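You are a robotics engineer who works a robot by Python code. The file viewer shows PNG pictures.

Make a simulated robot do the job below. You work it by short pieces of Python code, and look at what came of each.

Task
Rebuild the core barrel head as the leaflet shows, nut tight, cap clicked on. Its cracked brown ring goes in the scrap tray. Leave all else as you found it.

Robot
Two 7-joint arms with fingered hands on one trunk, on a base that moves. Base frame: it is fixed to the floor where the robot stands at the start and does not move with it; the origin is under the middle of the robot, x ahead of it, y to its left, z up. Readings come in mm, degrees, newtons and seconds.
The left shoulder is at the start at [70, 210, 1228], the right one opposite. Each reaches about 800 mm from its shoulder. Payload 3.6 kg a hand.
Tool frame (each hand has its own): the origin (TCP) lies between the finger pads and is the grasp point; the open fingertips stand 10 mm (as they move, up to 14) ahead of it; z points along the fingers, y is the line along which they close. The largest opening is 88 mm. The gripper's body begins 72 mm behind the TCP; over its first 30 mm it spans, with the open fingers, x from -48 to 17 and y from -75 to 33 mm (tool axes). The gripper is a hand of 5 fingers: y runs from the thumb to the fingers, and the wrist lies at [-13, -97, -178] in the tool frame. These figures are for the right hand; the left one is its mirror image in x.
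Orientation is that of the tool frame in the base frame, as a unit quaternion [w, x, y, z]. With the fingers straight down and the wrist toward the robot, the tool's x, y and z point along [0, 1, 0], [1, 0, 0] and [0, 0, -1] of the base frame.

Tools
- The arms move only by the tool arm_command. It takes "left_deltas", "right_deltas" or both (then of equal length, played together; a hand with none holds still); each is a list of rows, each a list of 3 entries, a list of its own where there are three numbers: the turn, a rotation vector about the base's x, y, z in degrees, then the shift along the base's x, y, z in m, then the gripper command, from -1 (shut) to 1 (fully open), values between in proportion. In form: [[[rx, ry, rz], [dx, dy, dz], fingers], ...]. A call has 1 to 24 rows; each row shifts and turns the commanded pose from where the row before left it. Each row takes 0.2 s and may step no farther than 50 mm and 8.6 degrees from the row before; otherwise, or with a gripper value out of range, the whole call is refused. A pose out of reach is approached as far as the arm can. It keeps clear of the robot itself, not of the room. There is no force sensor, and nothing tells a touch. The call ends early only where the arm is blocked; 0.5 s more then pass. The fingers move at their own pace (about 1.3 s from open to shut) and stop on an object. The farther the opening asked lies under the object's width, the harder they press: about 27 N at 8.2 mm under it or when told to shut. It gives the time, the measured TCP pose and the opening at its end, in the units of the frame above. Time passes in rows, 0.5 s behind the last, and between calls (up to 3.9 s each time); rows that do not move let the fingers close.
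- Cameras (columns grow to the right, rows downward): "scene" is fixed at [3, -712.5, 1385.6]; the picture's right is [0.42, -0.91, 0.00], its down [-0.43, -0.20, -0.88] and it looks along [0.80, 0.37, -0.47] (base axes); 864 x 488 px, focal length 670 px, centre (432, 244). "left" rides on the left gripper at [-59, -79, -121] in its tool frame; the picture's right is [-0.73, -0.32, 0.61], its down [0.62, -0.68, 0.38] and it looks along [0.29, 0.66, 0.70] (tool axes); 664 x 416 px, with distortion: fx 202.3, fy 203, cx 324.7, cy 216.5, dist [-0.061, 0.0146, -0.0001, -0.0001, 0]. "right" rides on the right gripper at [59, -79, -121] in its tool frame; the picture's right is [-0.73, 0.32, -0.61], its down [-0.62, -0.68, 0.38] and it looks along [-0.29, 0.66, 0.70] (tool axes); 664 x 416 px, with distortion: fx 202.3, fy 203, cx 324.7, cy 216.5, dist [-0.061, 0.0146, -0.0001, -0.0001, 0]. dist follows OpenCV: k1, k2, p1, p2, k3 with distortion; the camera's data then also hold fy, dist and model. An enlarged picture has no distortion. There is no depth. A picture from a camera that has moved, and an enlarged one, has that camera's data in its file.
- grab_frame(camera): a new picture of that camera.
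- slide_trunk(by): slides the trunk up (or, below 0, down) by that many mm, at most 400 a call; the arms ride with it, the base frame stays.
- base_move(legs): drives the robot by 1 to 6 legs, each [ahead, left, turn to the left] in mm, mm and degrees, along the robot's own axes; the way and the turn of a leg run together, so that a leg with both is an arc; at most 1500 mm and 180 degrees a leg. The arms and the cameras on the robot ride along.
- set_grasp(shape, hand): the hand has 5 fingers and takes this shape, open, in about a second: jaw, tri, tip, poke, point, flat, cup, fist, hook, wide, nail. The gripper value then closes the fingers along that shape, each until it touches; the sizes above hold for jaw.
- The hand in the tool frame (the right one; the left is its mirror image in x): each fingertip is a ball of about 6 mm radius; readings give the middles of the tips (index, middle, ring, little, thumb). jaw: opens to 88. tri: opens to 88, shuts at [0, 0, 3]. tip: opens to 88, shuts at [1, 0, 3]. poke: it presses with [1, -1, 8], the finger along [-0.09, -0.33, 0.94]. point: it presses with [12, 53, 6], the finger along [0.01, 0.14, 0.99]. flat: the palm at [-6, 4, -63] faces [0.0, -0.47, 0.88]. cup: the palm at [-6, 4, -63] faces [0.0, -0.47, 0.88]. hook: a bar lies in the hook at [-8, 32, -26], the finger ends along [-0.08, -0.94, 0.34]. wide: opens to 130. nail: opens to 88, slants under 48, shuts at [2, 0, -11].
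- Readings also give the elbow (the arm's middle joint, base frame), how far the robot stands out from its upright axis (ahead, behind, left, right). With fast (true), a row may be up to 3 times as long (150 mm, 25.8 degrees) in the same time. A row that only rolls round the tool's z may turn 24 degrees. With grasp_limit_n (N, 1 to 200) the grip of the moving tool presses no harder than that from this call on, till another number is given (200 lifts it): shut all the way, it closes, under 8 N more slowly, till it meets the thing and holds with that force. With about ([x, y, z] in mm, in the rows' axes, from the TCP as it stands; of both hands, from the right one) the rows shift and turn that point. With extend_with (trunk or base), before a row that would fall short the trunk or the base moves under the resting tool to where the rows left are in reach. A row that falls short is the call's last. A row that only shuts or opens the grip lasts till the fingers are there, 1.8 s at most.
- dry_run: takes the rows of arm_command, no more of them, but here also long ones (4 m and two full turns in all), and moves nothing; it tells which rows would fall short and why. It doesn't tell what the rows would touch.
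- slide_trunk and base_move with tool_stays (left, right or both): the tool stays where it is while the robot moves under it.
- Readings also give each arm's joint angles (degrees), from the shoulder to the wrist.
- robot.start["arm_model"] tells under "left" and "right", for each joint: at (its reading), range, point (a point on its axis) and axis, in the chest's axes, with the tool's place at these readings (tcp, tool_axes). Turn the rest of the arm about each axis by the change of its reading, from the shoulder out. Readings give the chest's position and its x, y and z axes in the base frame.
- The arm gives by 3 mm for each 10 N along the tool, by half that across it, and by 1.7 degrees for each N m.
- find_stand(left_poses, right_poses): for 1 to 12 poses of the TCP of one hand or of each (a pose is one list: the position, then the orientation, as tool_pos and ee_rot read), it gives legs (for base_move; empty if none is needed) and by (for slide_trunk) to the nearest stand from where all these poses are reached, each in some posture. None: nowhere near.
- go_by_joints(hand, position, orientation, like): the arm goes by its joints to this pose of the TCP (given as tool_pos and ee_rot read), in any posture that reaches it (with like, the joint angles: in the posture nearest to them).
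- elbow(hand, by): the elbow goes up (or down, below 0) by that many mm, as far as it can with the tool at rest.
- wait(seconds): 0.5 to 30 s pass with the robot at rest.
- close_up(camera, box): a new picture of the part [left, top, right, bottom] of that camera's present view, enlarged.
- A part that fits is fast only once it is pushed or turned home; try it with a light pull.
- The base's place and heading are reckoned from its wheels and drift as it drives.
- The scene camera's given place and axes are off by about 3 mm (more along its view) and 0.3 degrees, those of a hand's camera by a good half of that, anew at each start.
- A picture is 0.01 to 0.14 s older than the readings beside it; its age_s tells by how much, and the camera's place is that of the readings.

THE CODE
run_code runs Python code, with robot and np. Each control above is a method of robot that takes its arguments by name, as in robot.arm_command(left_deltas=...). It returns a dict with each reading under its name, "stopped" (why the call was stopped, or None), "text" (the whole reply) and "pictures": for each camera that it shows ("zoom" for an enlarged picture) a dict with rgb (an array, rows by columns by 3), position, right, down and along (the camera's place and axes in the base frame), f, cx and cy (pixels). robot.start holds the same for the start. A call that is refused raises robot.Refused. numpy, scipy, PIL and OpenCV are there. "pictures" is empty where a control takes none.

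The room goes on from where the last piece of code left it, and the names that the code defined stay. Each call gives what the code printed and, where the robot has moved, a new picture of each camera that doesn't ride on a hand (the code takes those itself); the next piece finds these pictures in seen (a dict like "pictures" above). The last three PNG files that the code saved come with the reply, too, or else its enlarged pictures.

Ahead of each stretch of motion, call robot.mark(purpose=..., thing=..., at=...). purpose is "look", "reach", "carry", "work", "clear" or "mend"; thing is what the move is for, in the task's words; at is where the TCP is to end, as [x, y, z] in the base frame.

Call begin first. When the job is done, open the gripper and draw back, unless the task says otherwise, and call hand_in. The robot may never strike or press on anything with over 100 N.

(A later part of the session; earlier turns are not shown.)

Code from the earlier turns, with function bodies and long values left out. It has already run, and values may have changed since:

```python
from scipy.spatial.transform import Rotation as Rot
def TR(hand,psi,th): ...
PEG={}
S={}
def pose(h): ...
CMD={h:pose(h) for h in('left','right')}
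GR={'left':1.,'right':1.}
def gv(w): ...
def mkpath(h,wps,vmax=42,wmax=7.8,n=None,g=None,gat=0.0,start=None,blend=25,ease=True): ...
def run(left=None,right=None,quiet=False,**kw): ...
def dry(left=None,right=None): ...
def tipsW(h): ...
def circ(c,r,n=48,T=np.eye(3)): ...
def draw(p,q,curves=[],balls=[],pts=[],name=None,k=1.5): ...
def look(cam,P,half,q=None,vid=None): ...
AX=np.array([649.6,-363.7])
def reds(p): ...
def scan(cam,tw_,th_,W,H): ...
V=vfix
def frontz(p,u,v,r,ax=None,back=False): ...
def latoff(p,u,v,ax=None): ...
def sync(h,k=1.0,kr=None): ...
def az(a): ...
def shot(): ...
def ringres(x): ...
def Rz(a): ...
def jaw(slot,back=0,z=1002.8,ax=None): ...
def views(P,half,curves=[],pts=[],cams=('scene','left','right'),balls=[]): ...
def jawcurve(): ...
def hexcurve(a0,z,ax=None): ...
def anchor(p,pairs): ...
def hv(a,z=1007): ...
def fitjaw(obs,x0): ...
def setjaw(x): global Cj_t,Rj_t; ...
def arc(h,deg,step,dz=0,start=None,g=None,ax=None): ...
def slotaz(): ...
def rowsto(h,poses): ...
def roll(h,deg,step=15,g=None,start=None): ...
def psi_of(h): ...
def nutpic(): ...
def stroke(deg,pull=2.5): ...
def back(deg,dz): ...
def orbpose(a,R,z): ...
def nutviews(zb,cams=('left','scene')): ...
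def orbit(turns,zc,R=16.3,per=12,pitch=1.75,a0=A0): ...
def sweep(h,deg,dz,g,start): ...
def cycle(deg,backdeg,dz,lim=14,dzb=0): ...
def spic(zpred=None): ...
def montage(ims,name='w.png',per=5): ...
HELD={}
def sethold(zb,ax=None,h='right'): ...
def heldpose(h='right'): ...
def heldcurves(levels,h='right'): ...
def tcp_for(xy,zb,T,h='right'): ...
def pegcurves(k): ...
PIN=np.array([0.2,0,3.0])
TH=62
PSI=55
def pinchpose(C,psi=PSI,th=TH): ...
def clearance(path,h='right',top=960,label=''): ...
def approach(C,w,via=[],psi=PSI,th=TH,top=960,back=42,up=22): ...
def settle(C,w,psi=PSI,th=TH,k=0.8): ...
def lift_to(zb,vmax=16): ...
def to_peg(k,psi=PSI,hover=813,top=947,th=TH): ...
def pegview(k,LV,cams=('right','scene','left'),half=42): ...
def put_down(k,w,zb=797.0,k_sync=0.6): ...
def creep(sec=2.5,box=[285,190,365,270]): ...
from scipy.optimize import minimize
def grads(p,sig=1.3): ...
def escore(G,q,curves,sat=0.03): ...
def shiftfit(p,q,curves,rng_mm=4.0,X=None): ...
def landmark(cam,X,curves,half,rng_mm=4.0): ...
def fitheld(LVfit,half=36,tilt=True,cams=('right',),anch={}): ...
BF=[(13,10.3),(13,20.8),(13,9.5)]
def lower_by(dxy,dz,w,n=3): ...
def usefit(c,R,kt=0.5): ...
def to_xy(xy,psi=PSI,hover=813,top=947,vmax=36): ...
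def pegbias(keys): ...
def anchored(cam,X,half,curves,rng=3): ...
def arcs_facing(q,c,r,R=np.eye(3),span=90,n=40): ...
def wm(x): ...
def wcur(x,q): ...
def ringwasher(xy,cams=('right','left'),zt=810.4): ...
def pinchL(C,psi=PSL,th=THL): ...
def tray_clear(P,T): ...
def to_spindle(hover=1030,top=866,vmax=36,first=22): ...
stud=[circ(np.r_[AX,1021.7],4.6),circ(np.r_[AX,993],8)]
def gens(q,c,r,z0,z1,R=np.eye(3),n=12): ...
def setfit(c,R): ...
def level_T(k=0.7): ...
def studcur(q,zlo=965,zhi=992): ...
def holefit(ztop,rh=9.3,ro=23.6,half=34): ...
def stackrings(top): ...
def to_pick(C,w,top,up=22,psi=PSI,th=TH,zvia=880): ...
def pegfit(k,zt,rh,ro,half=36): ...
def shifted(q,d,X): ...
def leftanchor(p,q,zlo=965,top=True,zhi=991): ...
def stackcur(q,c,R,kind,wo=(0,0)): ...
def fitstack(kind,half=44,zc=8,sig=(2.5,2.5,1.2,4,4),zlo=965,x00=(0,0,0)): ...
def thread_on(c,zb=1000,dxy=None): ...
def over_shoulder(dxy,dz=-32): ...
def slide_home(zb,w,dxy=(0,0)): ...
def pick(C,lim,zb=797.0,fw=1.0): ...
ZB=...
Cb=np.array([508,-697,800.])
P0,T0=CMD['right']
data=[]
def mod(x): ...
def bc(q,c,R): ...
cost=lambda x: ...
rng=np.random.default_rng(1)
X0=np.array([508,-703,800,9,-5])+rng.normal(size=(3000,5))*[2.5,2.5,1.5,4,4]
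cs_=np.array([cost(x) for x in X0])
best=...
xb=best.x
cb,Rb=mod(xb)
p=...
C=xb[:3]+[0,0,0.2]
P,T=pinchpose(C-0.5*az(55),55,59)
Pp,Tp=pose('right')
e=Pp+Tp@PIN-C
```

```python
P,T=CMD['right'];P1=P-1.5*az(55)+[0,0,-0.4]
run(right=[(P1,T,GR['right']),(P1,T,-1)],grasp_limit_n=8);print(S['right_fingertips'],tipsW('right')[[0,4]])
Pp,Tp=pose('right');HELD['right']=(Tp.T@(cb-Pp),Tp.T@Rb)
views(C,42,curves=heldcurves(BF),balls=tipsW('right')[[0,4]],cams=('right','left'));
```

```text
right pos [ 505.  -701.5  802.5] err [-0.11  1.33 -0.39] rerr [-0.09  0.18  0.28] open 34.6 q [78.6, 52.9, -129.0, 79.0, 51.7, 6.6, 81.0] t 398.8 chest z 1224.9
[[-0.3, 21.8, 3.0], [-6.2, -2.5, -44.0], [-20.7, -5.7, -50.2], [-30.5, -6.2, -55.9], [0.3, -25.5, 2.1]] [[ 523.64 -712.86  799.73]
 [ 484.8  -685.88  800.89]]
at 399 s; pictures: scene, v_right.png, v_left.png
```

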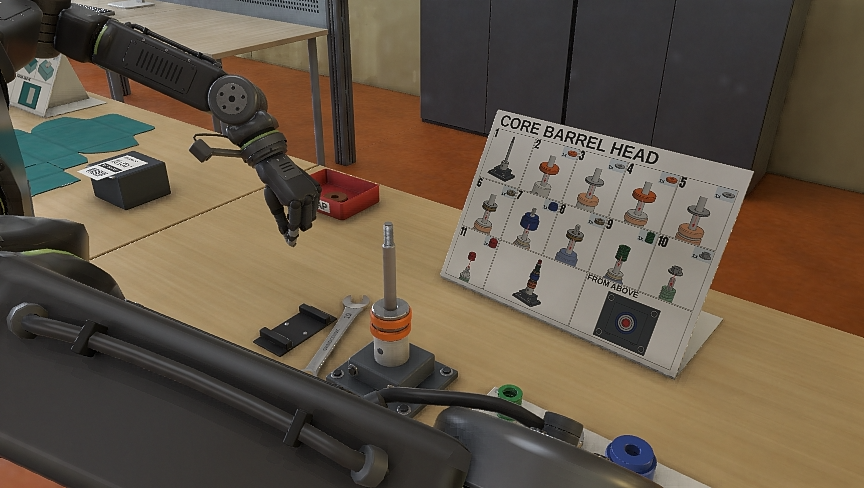

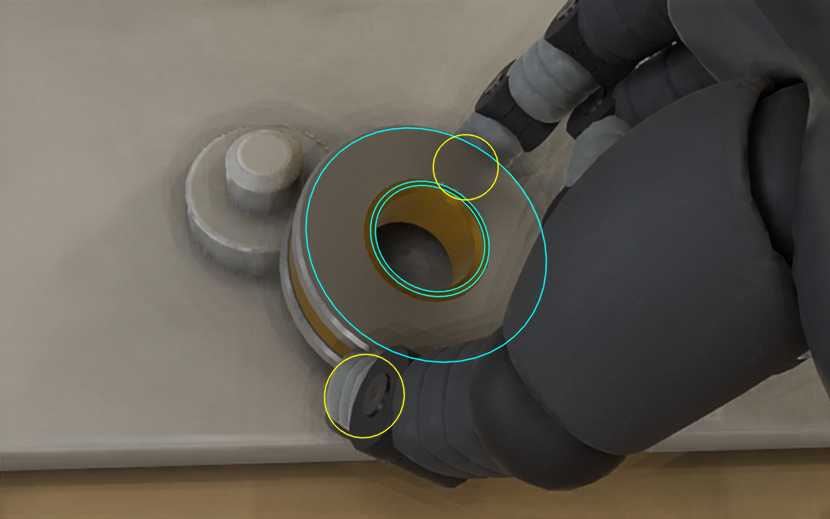

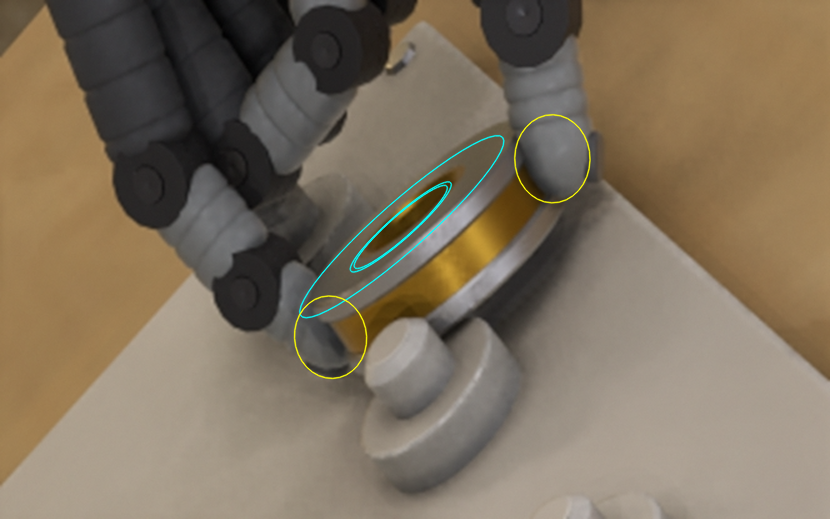

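```python
P,T=CMD['right'];robot.mark(purpose='carry',thing='lower bearing',at=list(tcp_for(AX,901.3,T)[0]))
T2=TR('right',55,69)
run(right=mkpath('right',[(P+[-0.5,-1,14],T),(P+[0,0,34],T2)],vmax=10,wmax=4));print(S['right_fingertips'])
c,R=heldpose();print(c,R[:,2])
views(c+[0,0,6],40,curves=heldcurves(BF),balls=tipsW('right')[[0,4]],cams=('right','left'));
```

```text
right pos [ 503.1 -701.3  837.7] err [-2.01  1.53  0.81] rerr [0.25 0.46 0.1 ] open 33.6 q [80.2, 58.1, -119.7, 89.6, 51.1, -13.0, 72.4] t 400.3 chest z 1227.7
[[-0.3, 21.8, 3.0], [-6.8, -1.2, -50.1], [-21.3, -4.5, -55.0], [-31.2, -5.3, -60.3], [0.3, -25.5, 2.1]]
[ 505.33 -699.55  828.89] [-0.03 -0.05  1.  ]
at 400 s; pictures: scene, v_right.png, v_left.png
```

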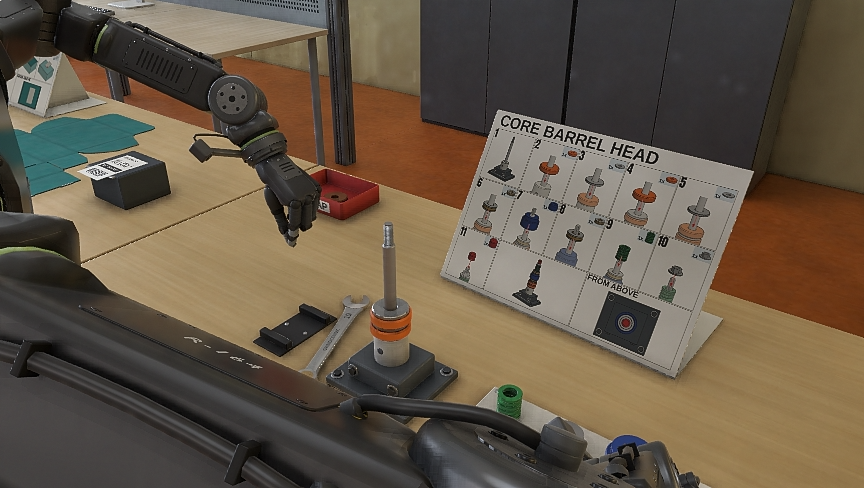

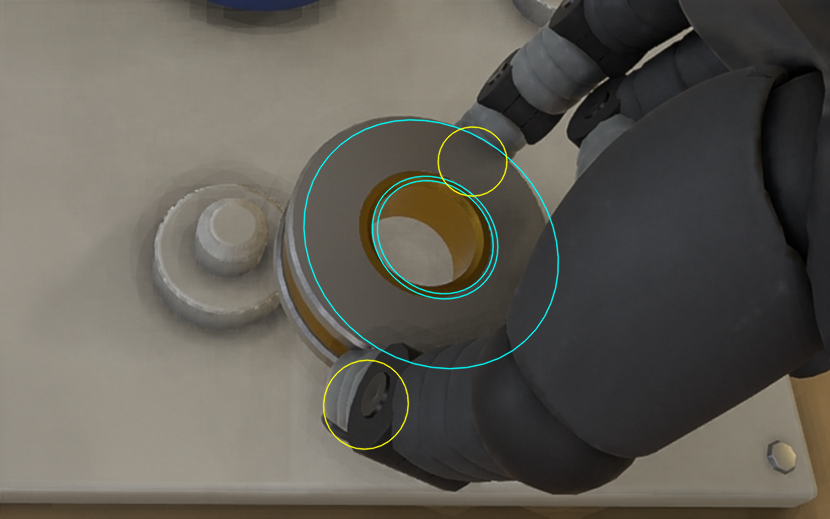

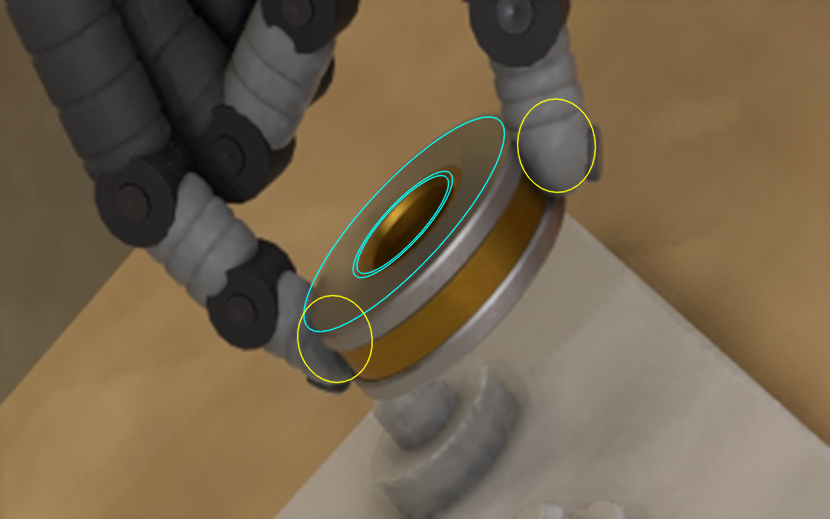

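```python
creep(1.5)
```

```text
33.6 [[-0.3, 21.8, 3.0], [-6.8, -1.2, -50.1], [-21.3, -4.5, -55.0], [-31.2, -5.3, -60.3], [0.3, -25.5, 2.1]]
at 402 s; pictures: scene, w.png
```

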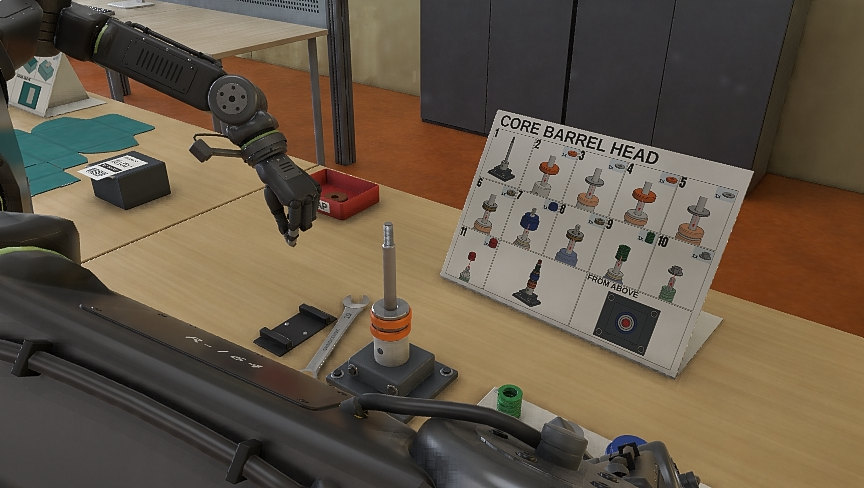

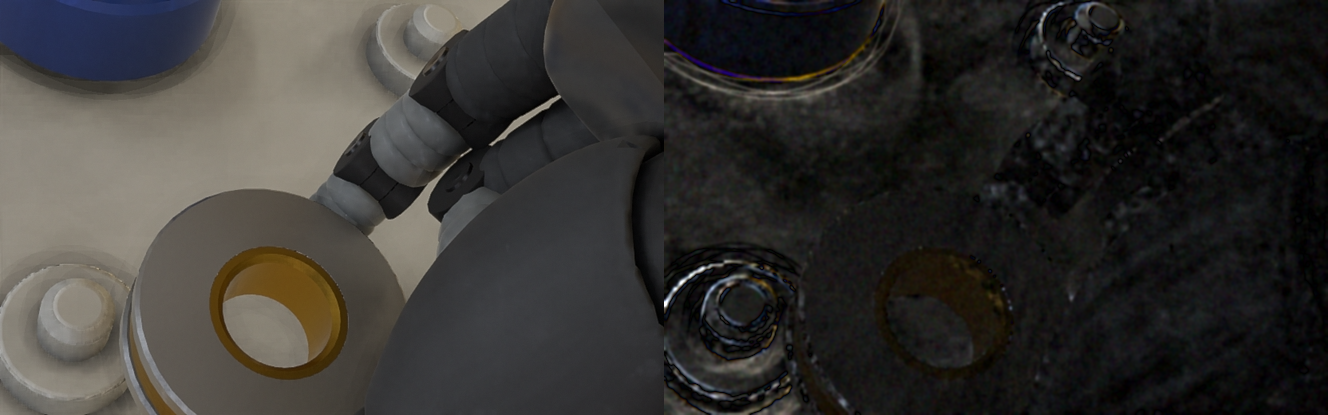

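```python
P0,T=CMD['right'];P1,_=tcp_for(AX-[1,1.5],1030,T);d=P1-P0;d[2]=0;d/=np.linalg.norm(d)
p=mkpath('right',[(P0+d*30+[0,0,35],T),(P1-d*70+[0,0,10],T),(P1-d*12+[0,0,9],T),(P1,T)],vmax=32);clearance(p,top=902)
r=dry(right=p)
if 'every row is in reach' in r['text']:
    run(right=p);print(S['right_fingertips'])
    c,R,x=fitstack('bearing',half=38,zc=6.5,x00=(1,1,0))
```

```text
clear  {'cam': 145, 'brk': 156, 'wrist': 164, 'base': 123, 'body': 80, 'palm': 51, 'thenar': 79, 'thumb': 8, 'index': 8}
15 rows: every row is in reach
right fingertips at the last pose, as now bent (base frame): [[664.0, -378.0, 1037.0], [630.0, -385.0, 1083.0], [620.0, -396.0, 1083.0], [613.0, -405.0, 1084.0], [625.0, -351.0, 1038.0]]
right pos [ 646.9 -365.4 1040.3] err [0.6  1.51 1.51] rerr [0.13 0.4  0.18] open 33.5 q [93.5, 18.9, -98.3, 112.5, 49.2, -70.1, 111.7] t 406.1 chest z 1230.0
[[-0.3, 21.8, 3.0], [-6.8, -1.2, -50.1], [-21.3, -2.7, -55.2], [-31.2, -5.3, -60.3], [-0.3, -24.9, 1.4]]
left anchor -1.2 -1.6 0.69
fit [ 0.11  1.73 -0.57 -0.98  1.43 -0.   -0.11] score 1.21 bottom centre - axis [-0.51  1.66] z 1030.9 axis [-0.01 -0.03  1.  ]
at 406 s; pictures: scene, f_right.png, f_left.png
```

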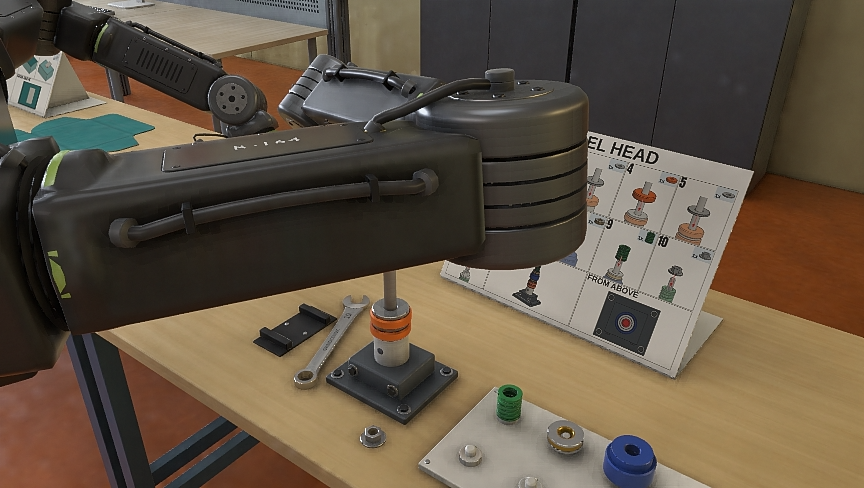

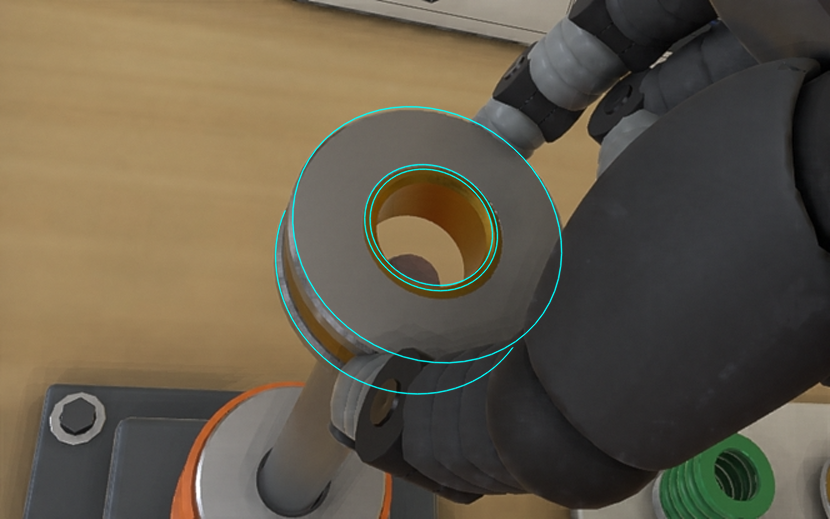

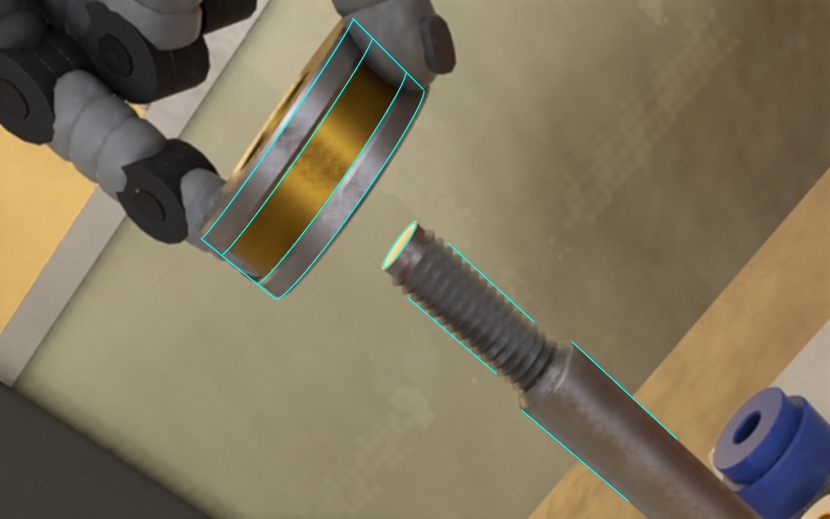

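```python
setfit(c+[0,-0.5,0],R);thread_on(c+[0,-0.5,0],zb=1002)
c,R=heldpose();off=holefit(c[2]+13,rh=10.4,ro=20.6)
views(np.r_[AX,1010],42,curves=heldcurves([(13,10.4),(13,20.6),(0.4,21)])+stud,cams=('left',));
```

```text
right pos [ 646.6 -367.1 1011.4] err [-0.21  0.97  1.52] rerr [0.08 0.25 0.16] open 33.5 q [90.0, 18.8, -100.2, 111.8, 44.7, -68.9, 112.7] t 407.7 chest z 1230.0
[[-0.3, 21.8, 3.0], [-6.8, -1.2, -50.1], [-21.3, -2.7, -55.2], [-31.2, -5.3, -60.3], [-0.3, -24.9, 1.4]]
stud shift [ 1.43 -1.71] 0.44 part off axis (np.float64(-2.0), np.float64(1.4)) 0.59
at 408 s; pictures: scene, w.png, v_left.png
```

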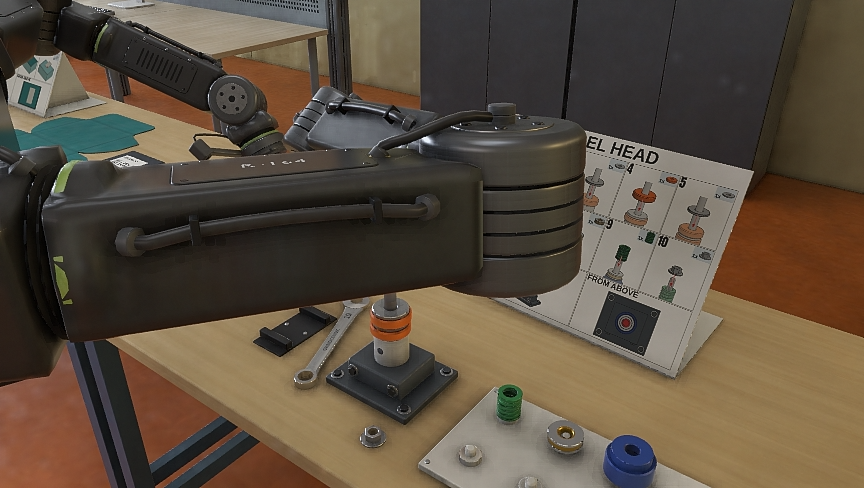

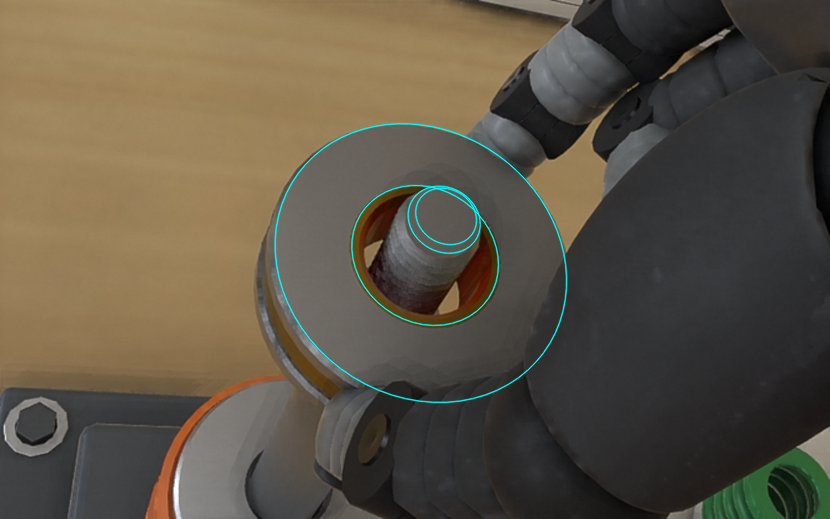

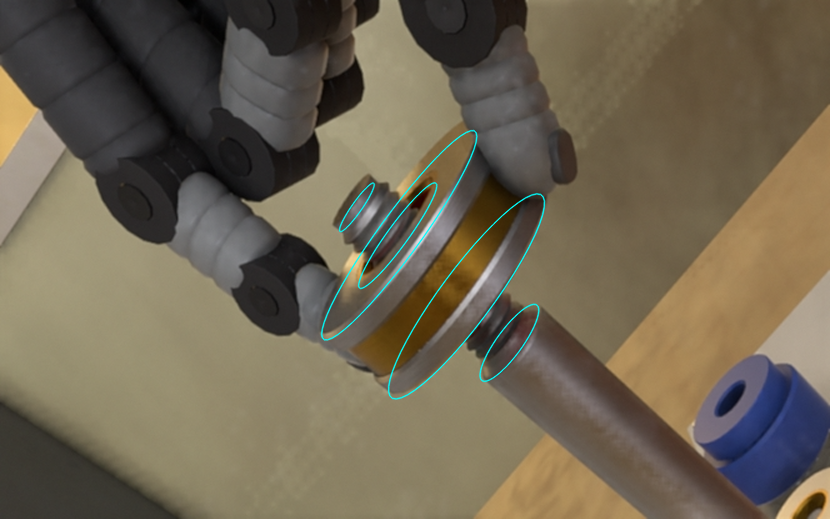

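```python
P,T=CMD['right'];P1=P+[1.1,-0.8,-1.5];T2=Rot.from_rotvec(np.radians(6)*T[:,1]).as_matrix()@T
if np.degrees(np.arcsin(-T2[2,2]))>np.degrees(np.arcsin(-T[2,2])): T2=Rot.from_rotvec(-np.radians(6)*T[:,1]).as_matrix()@T
piv=HELD['right'][0]+HELD['right'][1]@[0,0,6.5]
P2=P1+[0,0,-24];P3=P2+T@piv-T2@piv+[0,0,-22]
p=[(P1,T,-1)]+mkpath('right',[(P2,T),(P3,T2)],vmax=8,start=(P1,T));clearance(p,top=902);run(right=p);print(S['right_fingertips'],heldpose()[0])
views(np.r_[AX,975],50,curves=heldcurves([(13,10.4),(13,20.6),(0.4,21)])+stud,cams=('right','left'));
```

```text
clear  {'cam': 81, 'brk': 94, 'wrist': 109, 'base': 69, 'body': 29, 'palm': 9, 'thenar': 30, 'thumb': -7, 'index': -6}
right pos [ 647.6 -368.5  963.1] err [-0.15  0.6   1.09] rerr [-0.1   0.19  0.16] open 33.1 q [83.1, 21.1, -103.0, 111.2, 33.5, -62.1, 118.1] t 409.9 chest z 1225.1
[[-0.3, 21.8, 3.0], [-6.8, -1.2, -50.1], [-21.3, -2.7, -55.2], [-31.2, -5.3, -60.3], [-0.3, -24.9, 1.4]] [ 650.37 -364.89  954.13]
at 410 s; pictures: scene, v_right.png, v_left.png
```

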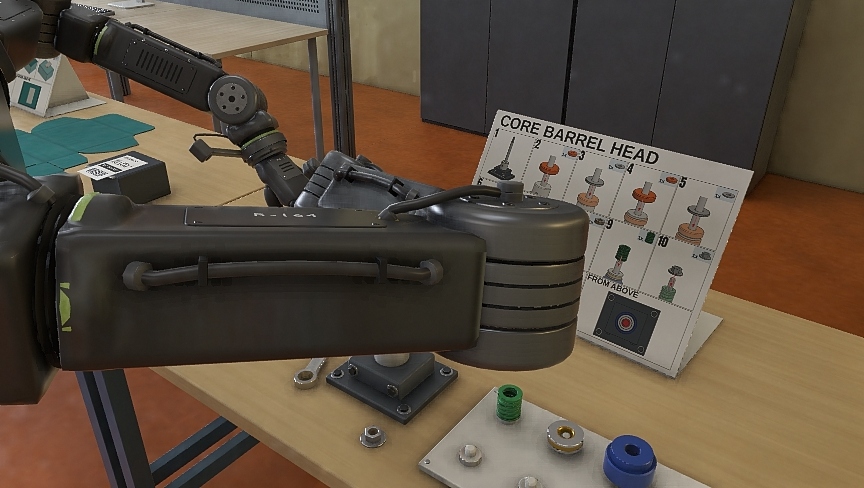

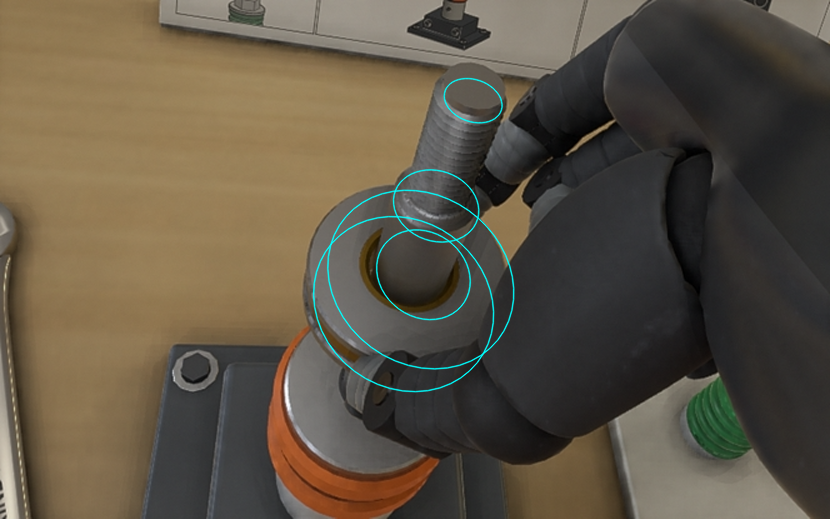

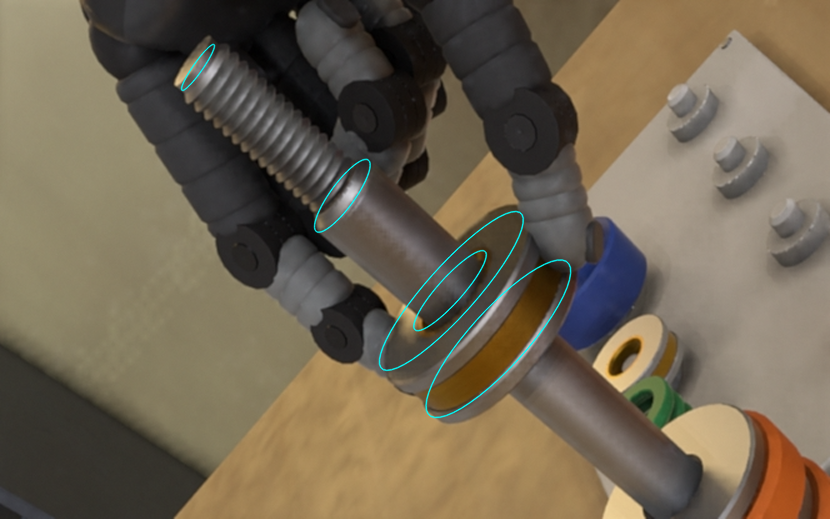

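```python
slide_home(903.4,70,(0.3,1.0))
views(np.r_[AX,895],55,curves=stackrings(915)[-2:],cams=('left',))
THING='blue housing';C=np.r_[PEG['F3'],826.5]
p=to_pick(C,70,915,up=20,zvia=905);run(right=p)
o=pegfit('F3',830.2,9.4,22,48)
pegbias([('N2','empty'),('N3','empty')]);
o=pegfit('F3',830.2,9.4,22,48);import shutil;shutil.copy('w.png','w2.png')
```

```text
right pos [ 647.7 -368.4  911.7] err [-0.35 -0.3   0.42] rerr [-0.1   0.19  0.16] open 68.6 q [77.2, 19.8, -106.3, 106.4, 26.0, -58.5, 120.4] t 412.7 chest z 1229.3
clear  {'cam': 56, 'brk': 80, 'wrist': 99, 'base': 68, 'body': 43, 'palm': 28, 'thenar': 43, 'thumb': 10, 'index': 12}
right pos [ 605.7 -692.8  849.9] err [-1.85  0.02  0.85] rerr [0.13 0.25 0.21] open 68.6 q [91.5, 33.3, -144.4, 70.6, 64.8, 5.6, 87.7] t 416.1 chest z 1229.2
part off peg (camera frame) (np.float64(2.4), np.float64(-0.0)) 0.52
N2 0.28 [ 0.56 -0.84]
N3 0.39 [ 0.22 -0.68]
part off peg (camera frame) (np.float64(2.4), np.float64(-0.0)) 0.51
at 416 s; pictures: scene, v_left.png, w.png, w2.png
```

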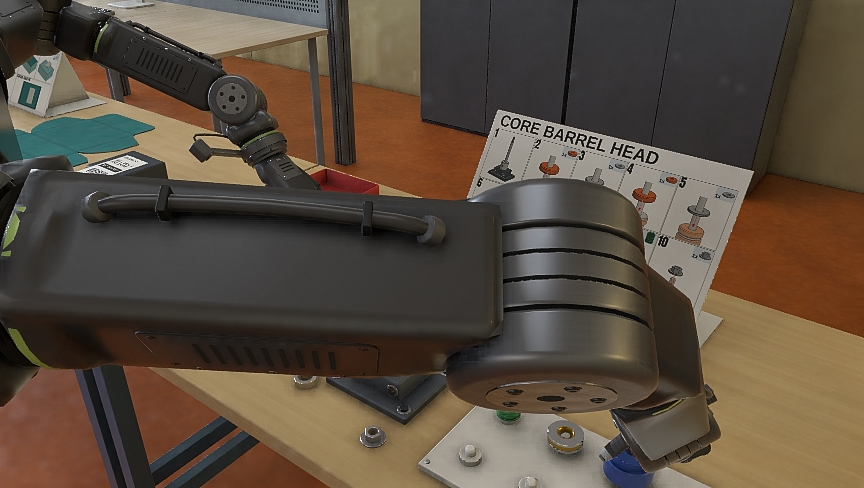

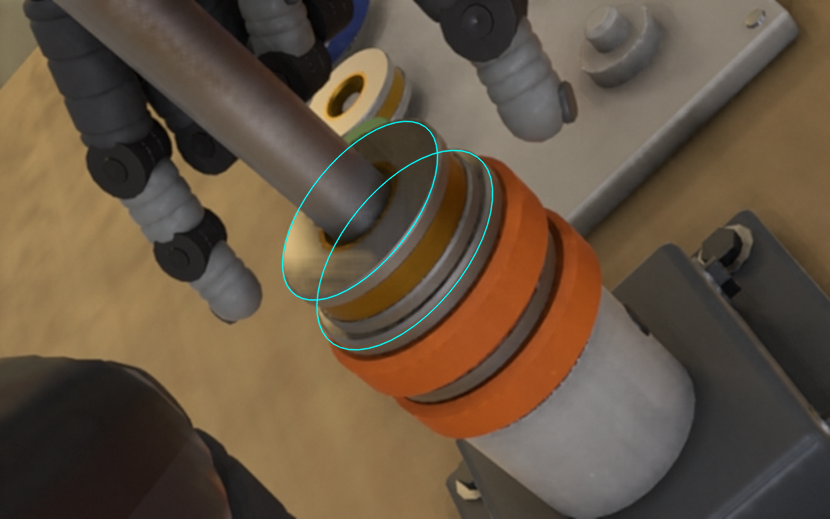

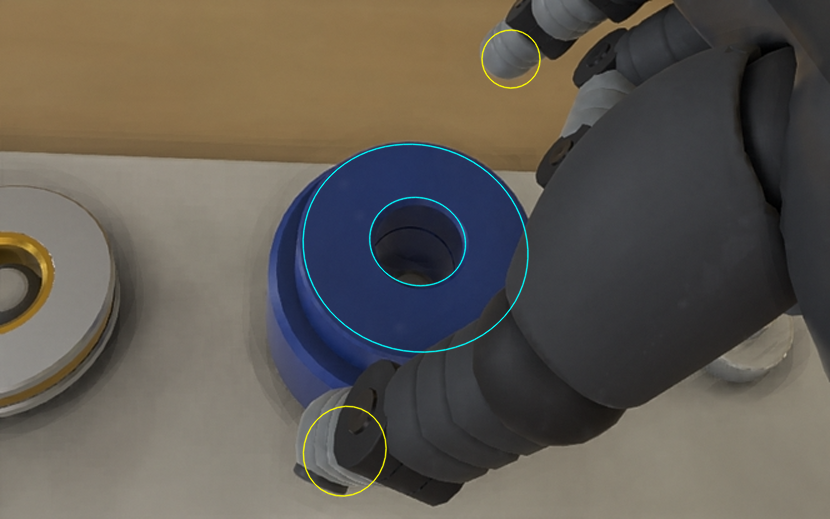

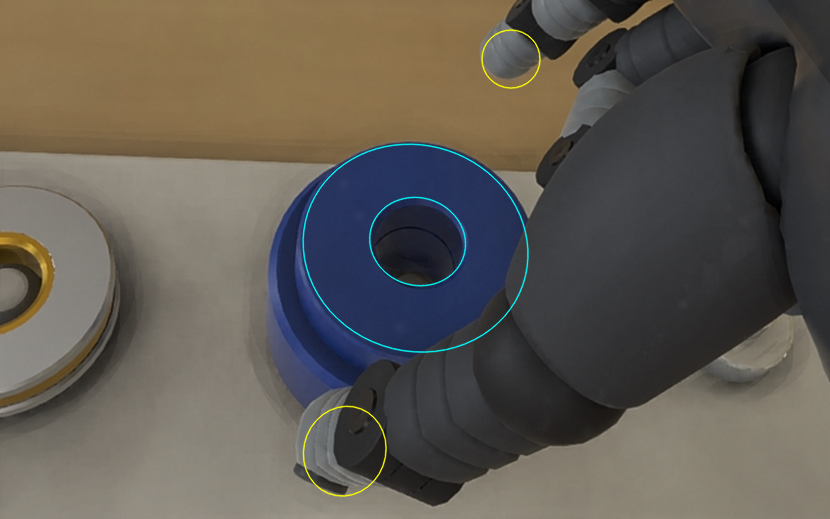

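```python
def down_to(C,psi=PSI,th=TH,fw=0.0,n=3):
    sync('right',0.7,0.5);P,T=pinchpose(C+fw*az(psi),psi,th);run(right=mkpath('right',[(P,T)],n=n),quiet=True)
    Pp,Tp=pose('right');e=Pp+Tp@PIN-C;print('pinch off',e,'fw',round(e@az(psi),1),tipsW('right')[[0,4]]);return e
def pinchview(C,zt,rh,ro,half=42):
    p=look('right',C,half);q=V(p);G=grads(p)
    cur=lambda a,b:[circ([C[0]+a,C[1]+b,zt],r,72) for r in (rh,ro)]
    g=np.arange(-6,6.1,0.3);M=np.array([[escore(G,q,cur(a,b)) for a in g] for b in g]);i,j=np.unravel_index(M.argmax(),M.shape);o=np.array([g[j],g[i],0])
    Pp,Tp=pose('right');e=Pp+Tp@PIN+[2.2,0,0]-(C+o);print('camera: part at',o[:2],round(M.max(),2),'pinch - part: fw',round(e@az(55),1),'side',round(e@az(-35),1))
    draw(p,q,curves=cur(*o[:2])+[tipsW('right')[[0,4]]+[2.2,0,0]],balls=tipsW('right')[[0,4]]+[2.2,0,0],pts=[C+o],name='w.png',k=1.25);return e
C=np.r_[PEG['F3']+[0.2,-0.2],826.8]
e=down_to(C);e2=pinchview(C,830.2,9.4,22)
views(C,45,curves=[circ(np.r_[C[:2],830.2],22),circ(np.r_[C[:2],820],27.6)],balls=tipsW('right')[[0,4]],cams=('left','scene'));
```

```text
pinch off [-0.06  0.93  0.84] fw 0.7 [[ 641.59 -714.81  827.65]
 [ 573.43 -667.79  828.35]]
camera: part at [1.5 0.3] 0.56 pinch - part: fw 0.9 side 0.2
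at 417 s; pictures: scene, w.png, v_left.png, v_scene.png
```

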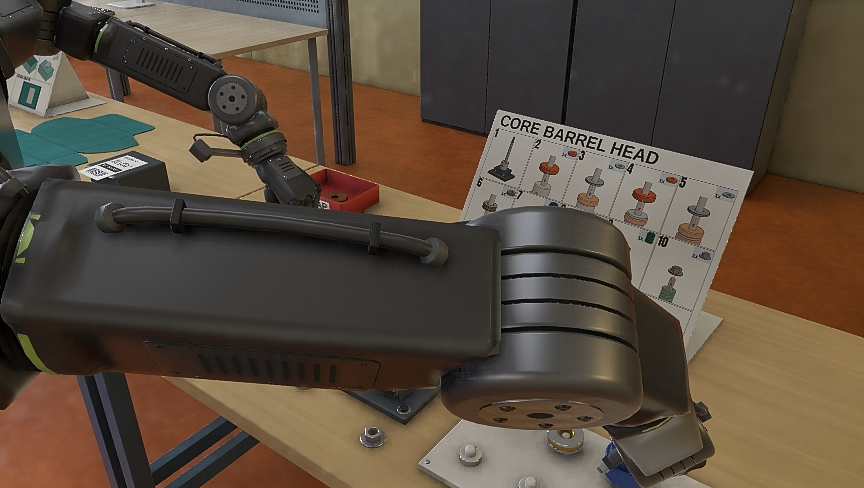

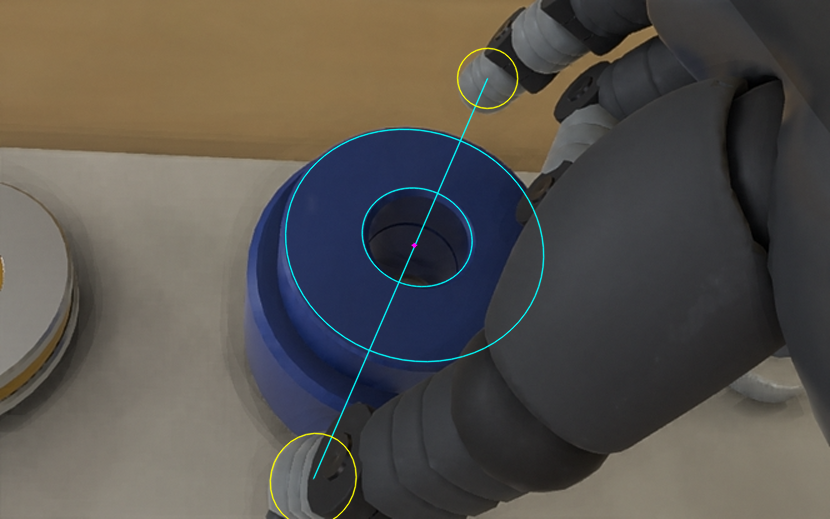

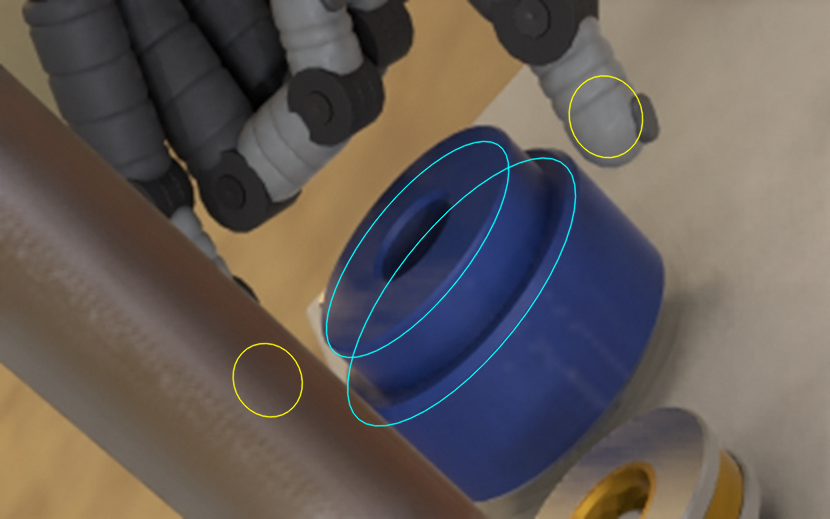

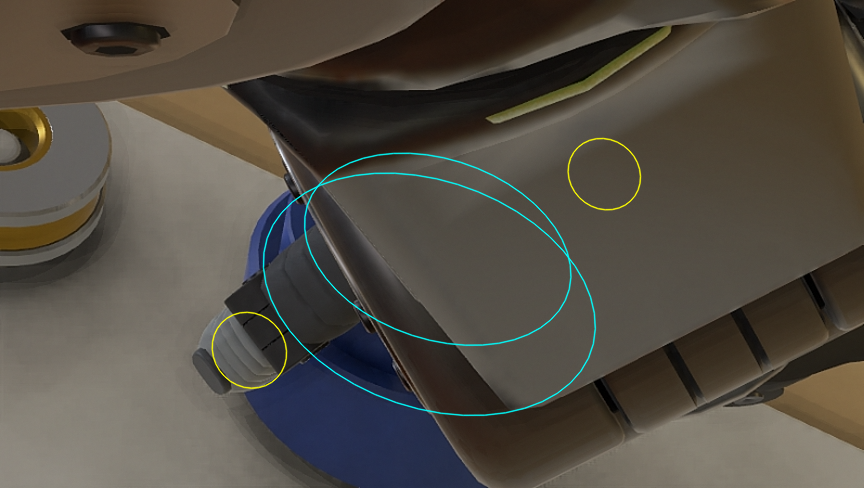

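```python
def close_lift(lim,d=(0,0,0),zb=797.0,xy=None,lo=30,hi=42,up=24):
    P,T=CMD['right'];P1=P+d
    run(right=[(P1,T,GR['right']),(P1,T,-1)] if np.linalg.norm(d)>0.5 else [(P1,T,-1)],grasp_limit_n=lim);print(S['right_fingertips'],tipsW('right')[[0,4]]);sethold(zb,xy)
    robot.mark(purpose='carry',thing=THING,at=list(tcp_for(AX,ZB,T)[0]))
    if lo<S['right_opening']<hi: run(right=mkpath('right',[(P1+[0,0,up],T)],n=3));print(S['right_fingertips'])
ZB=914.3
close_lift(14,-0.4*az(55)+[0,0,-0.7],xy=C[:2])
c,R=heldpose();views(c+[0,0,22],45,curves=heldcurves([(33.2,9.4),(33.2,22),(1.2,27.6)]),balls=tipsW('right')[[0,4]],cams=('right','left'));
```

```text
right pos [ 608.7 -693.9  829. ] err [ 1.18 -0.55  0.35] rerr [0.01 0.18 0.28] open 40.2 q [87.6, 31.6, -143.5, 66.2, 64.8, 7.2, 87.7] t 419.0 chest z 1229.3
[[0.4, 24.2, 3.1], [-7.7, -2.8, -42.8], [-20.7, -6.0, -48.4], [-30.7, -7.5, -53.5], [-0.9, -27.9, 2.5]] [[ 629.61 -706.2   826.38]
 [ 585.98 -677.7   826.44]]
bottom centre in tool [-13.42  -1.19  29.11]
right pos [ 608.9 -692.7  852.8] err [1.38 0.65 0.15] rerr [0.13 0.25 0.21] open 34.8 q [92.3, 33.1, -144.8, 70.9, 64.4, 5.4, 88.7] t 420.8 chest z 1229.5
[[-1.2, 22.5, 3.4], [-6.7, -2.0, -49.2], [-20.8, -3.8, -54.5], [-31.4, -5.3, -58.8], [-1.2, -27.1, 2.8]]
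at 421 s; pictures: scene, v_right.png, v_left.png
```

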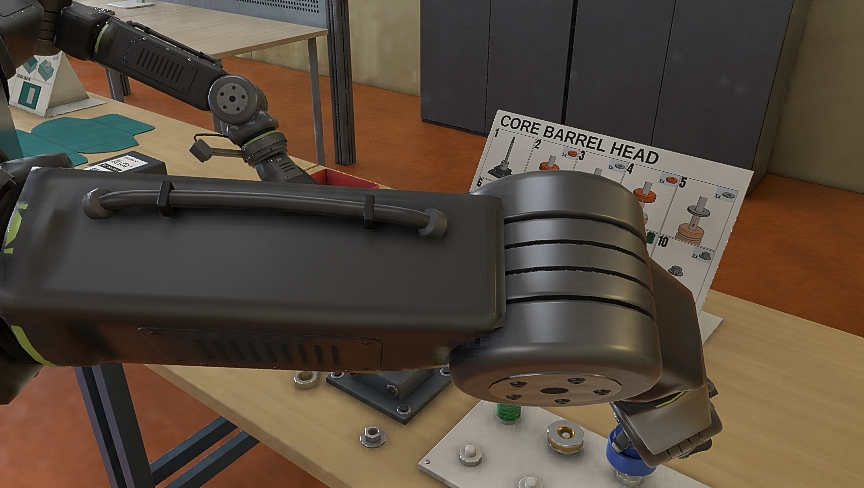

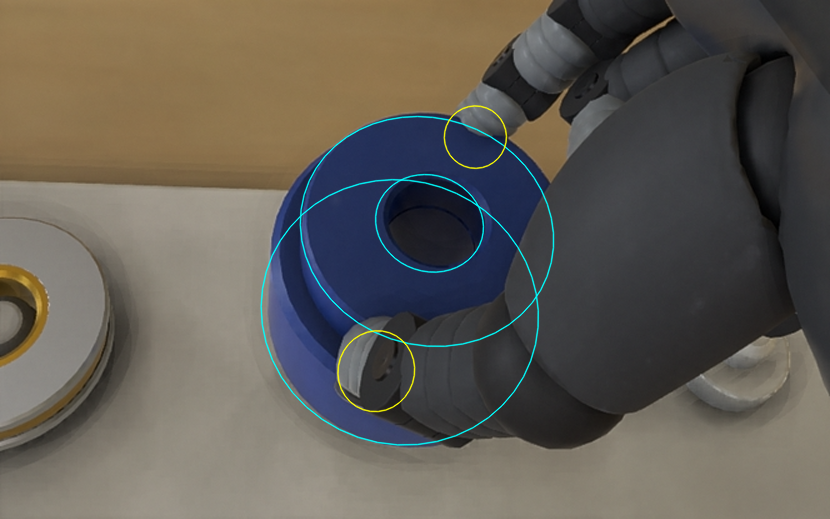

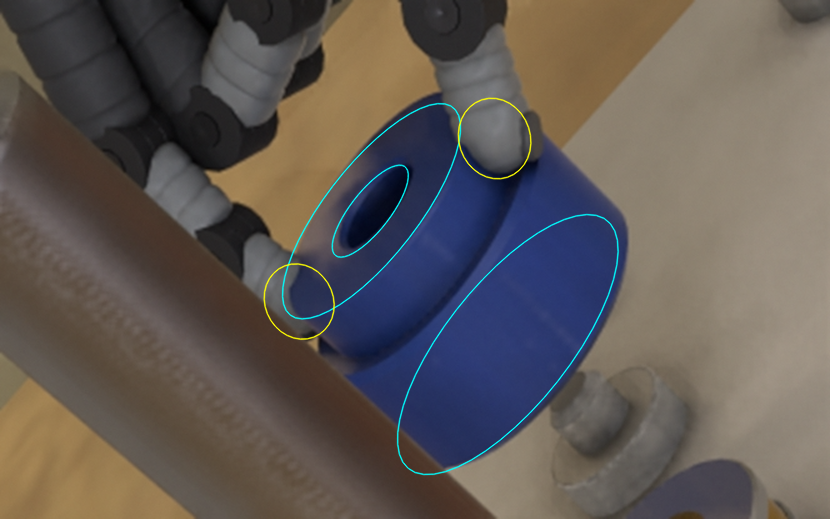

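```python
creep(1.0)
```

```text
34.8 [[-1.2, 22.5, 3.4], [-6.7, -2.0, -49.2], [-20.8, -3.8, -54.5], [-31.4, -5.3, -58.8], [-1.2, -27.1, 2.8]]
at 422 s; pictures: scene, w.png
```

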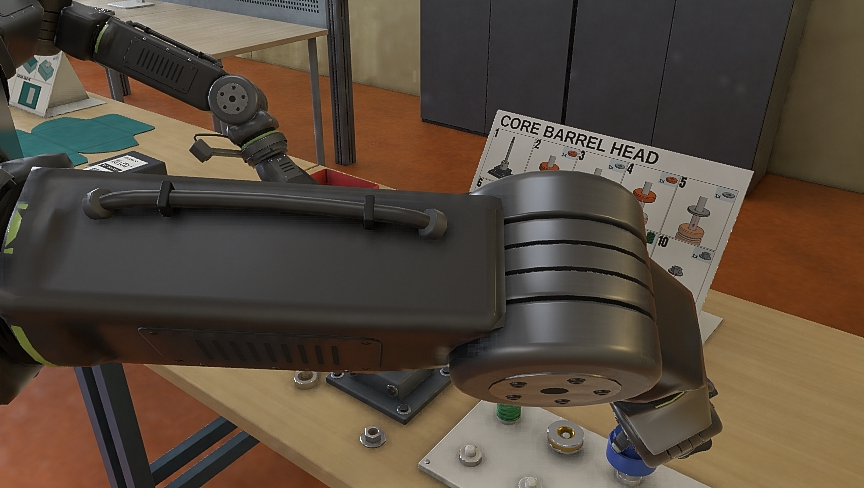

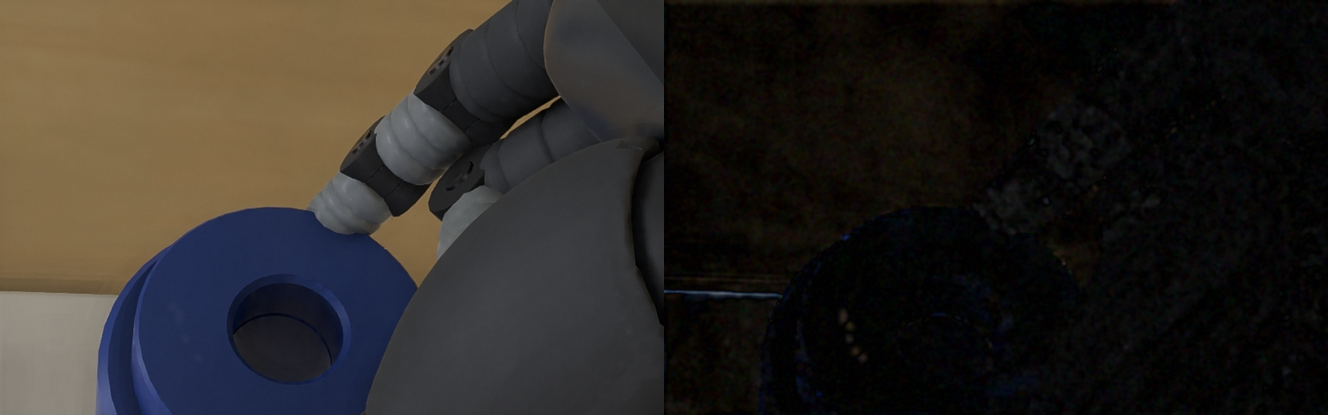

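```python
def carry_up(hover=1030,top=915,off=(0,0),vmax=32):
    P0,T=CMD['right'];P1,_=tcp_for(AX-off,hover,T);d=P1-P0;d[2]=0;d/=np.linalg.norm(d)
    p=mkpath('right',[(P0+d*25+[0,0,40],T),(P1-d*70+[0,0,10],T),(P1-d*12+[0,0,9],T),(P1,T)],vmax=vmax);clearance(p,top=top);run(right=p);print(S['right_fingertips'])
carry_up(off=(-1.5,-0.5))
c,R,x=fitstack('blue',half=48,zc=28,x00=(-1.5,-0.5,0))
```

```text
clear  {'cam': 158, 'brk': 174, 'wrist': 180, 'base': 139, 'body': 97, 'palm': 69, 'thenar': 98, 'thumb': 31, 'index': 31}
right pos [ 651.7 -363.9 1062. ] err [ 0.67  1.47 -0.  ] rerr [-0.    0.08 -0.01] open 34.8 q [104.8, 19.9, -107.7, 114.5, 50.4, -57.3, 123.0] t 426.1 chest z 1229.3
[[-1.2, 22.5, 3.4], [-6.7, -2.0, -49.2], [-20.8, -3.8, -54.5], [-31.4, -5.3, -58.8], [-1.2, -27.1, 2.8]]
left anchor -0.6 0.0 0.69
fit [-0.78  0.54 -0.66 -0.91  2.04 -0.13  0.09] score 1.05 bottom centre - axis [0.34 2.07] z 1029.4 axis [0.03 0.02 1.  ]
at 426 s; pictures: scene, f_right.png, f_left.png
```

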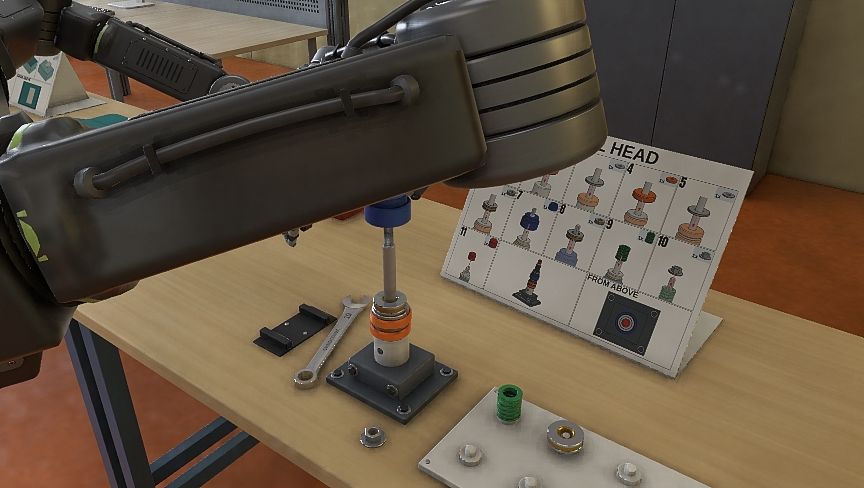

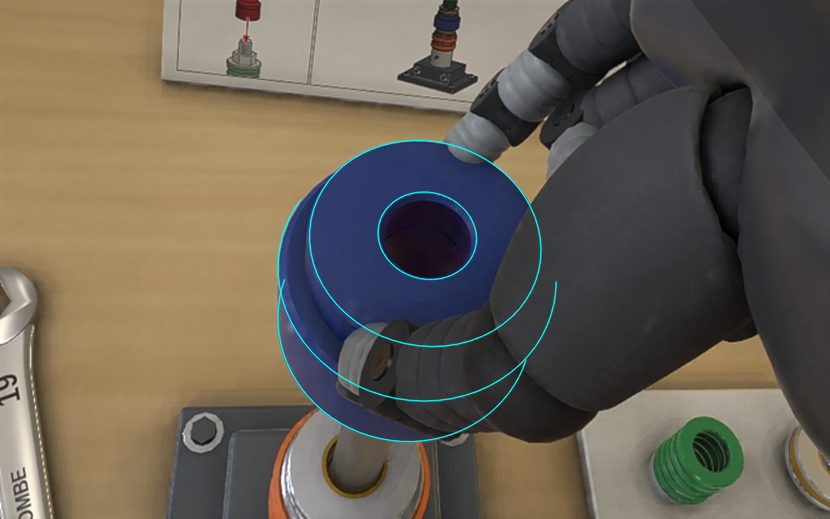

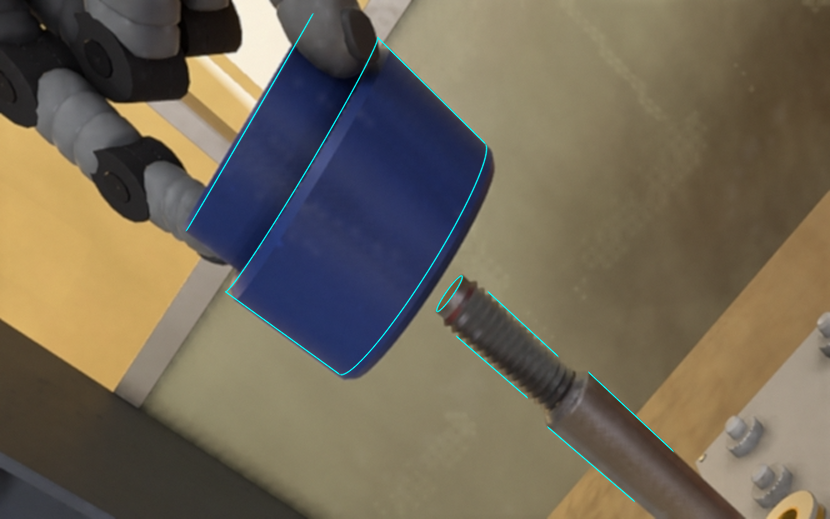

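```python
p=look('scene',np.r_[AX,1025],40);q=V(p);q['cam']='scene'
q,sc=leftanchor(p,q,965,top=False);G=grads(p)
g=np.arange(-5,5.1,0.25);s=[escore(G,q,gens(q,c+a*az(-62),27.7,0,14,R,20)) for a in g];a=g[int(np.argmax(s))];print('scene: shift along -62deg',a,max(s))
draw(p,q,curves=gens(q,c+a*az(-62),27.7,0,14,R,20)+sc+[circ(c+a*az(-62),27.7,48,R)],name='w.png',k=1.0);
```

```text
left anchor 0.0 -1.2 0.29
scene: shift along -62deg 1.0 0.7564240014127925
at 426 s; pictures: w.png
```

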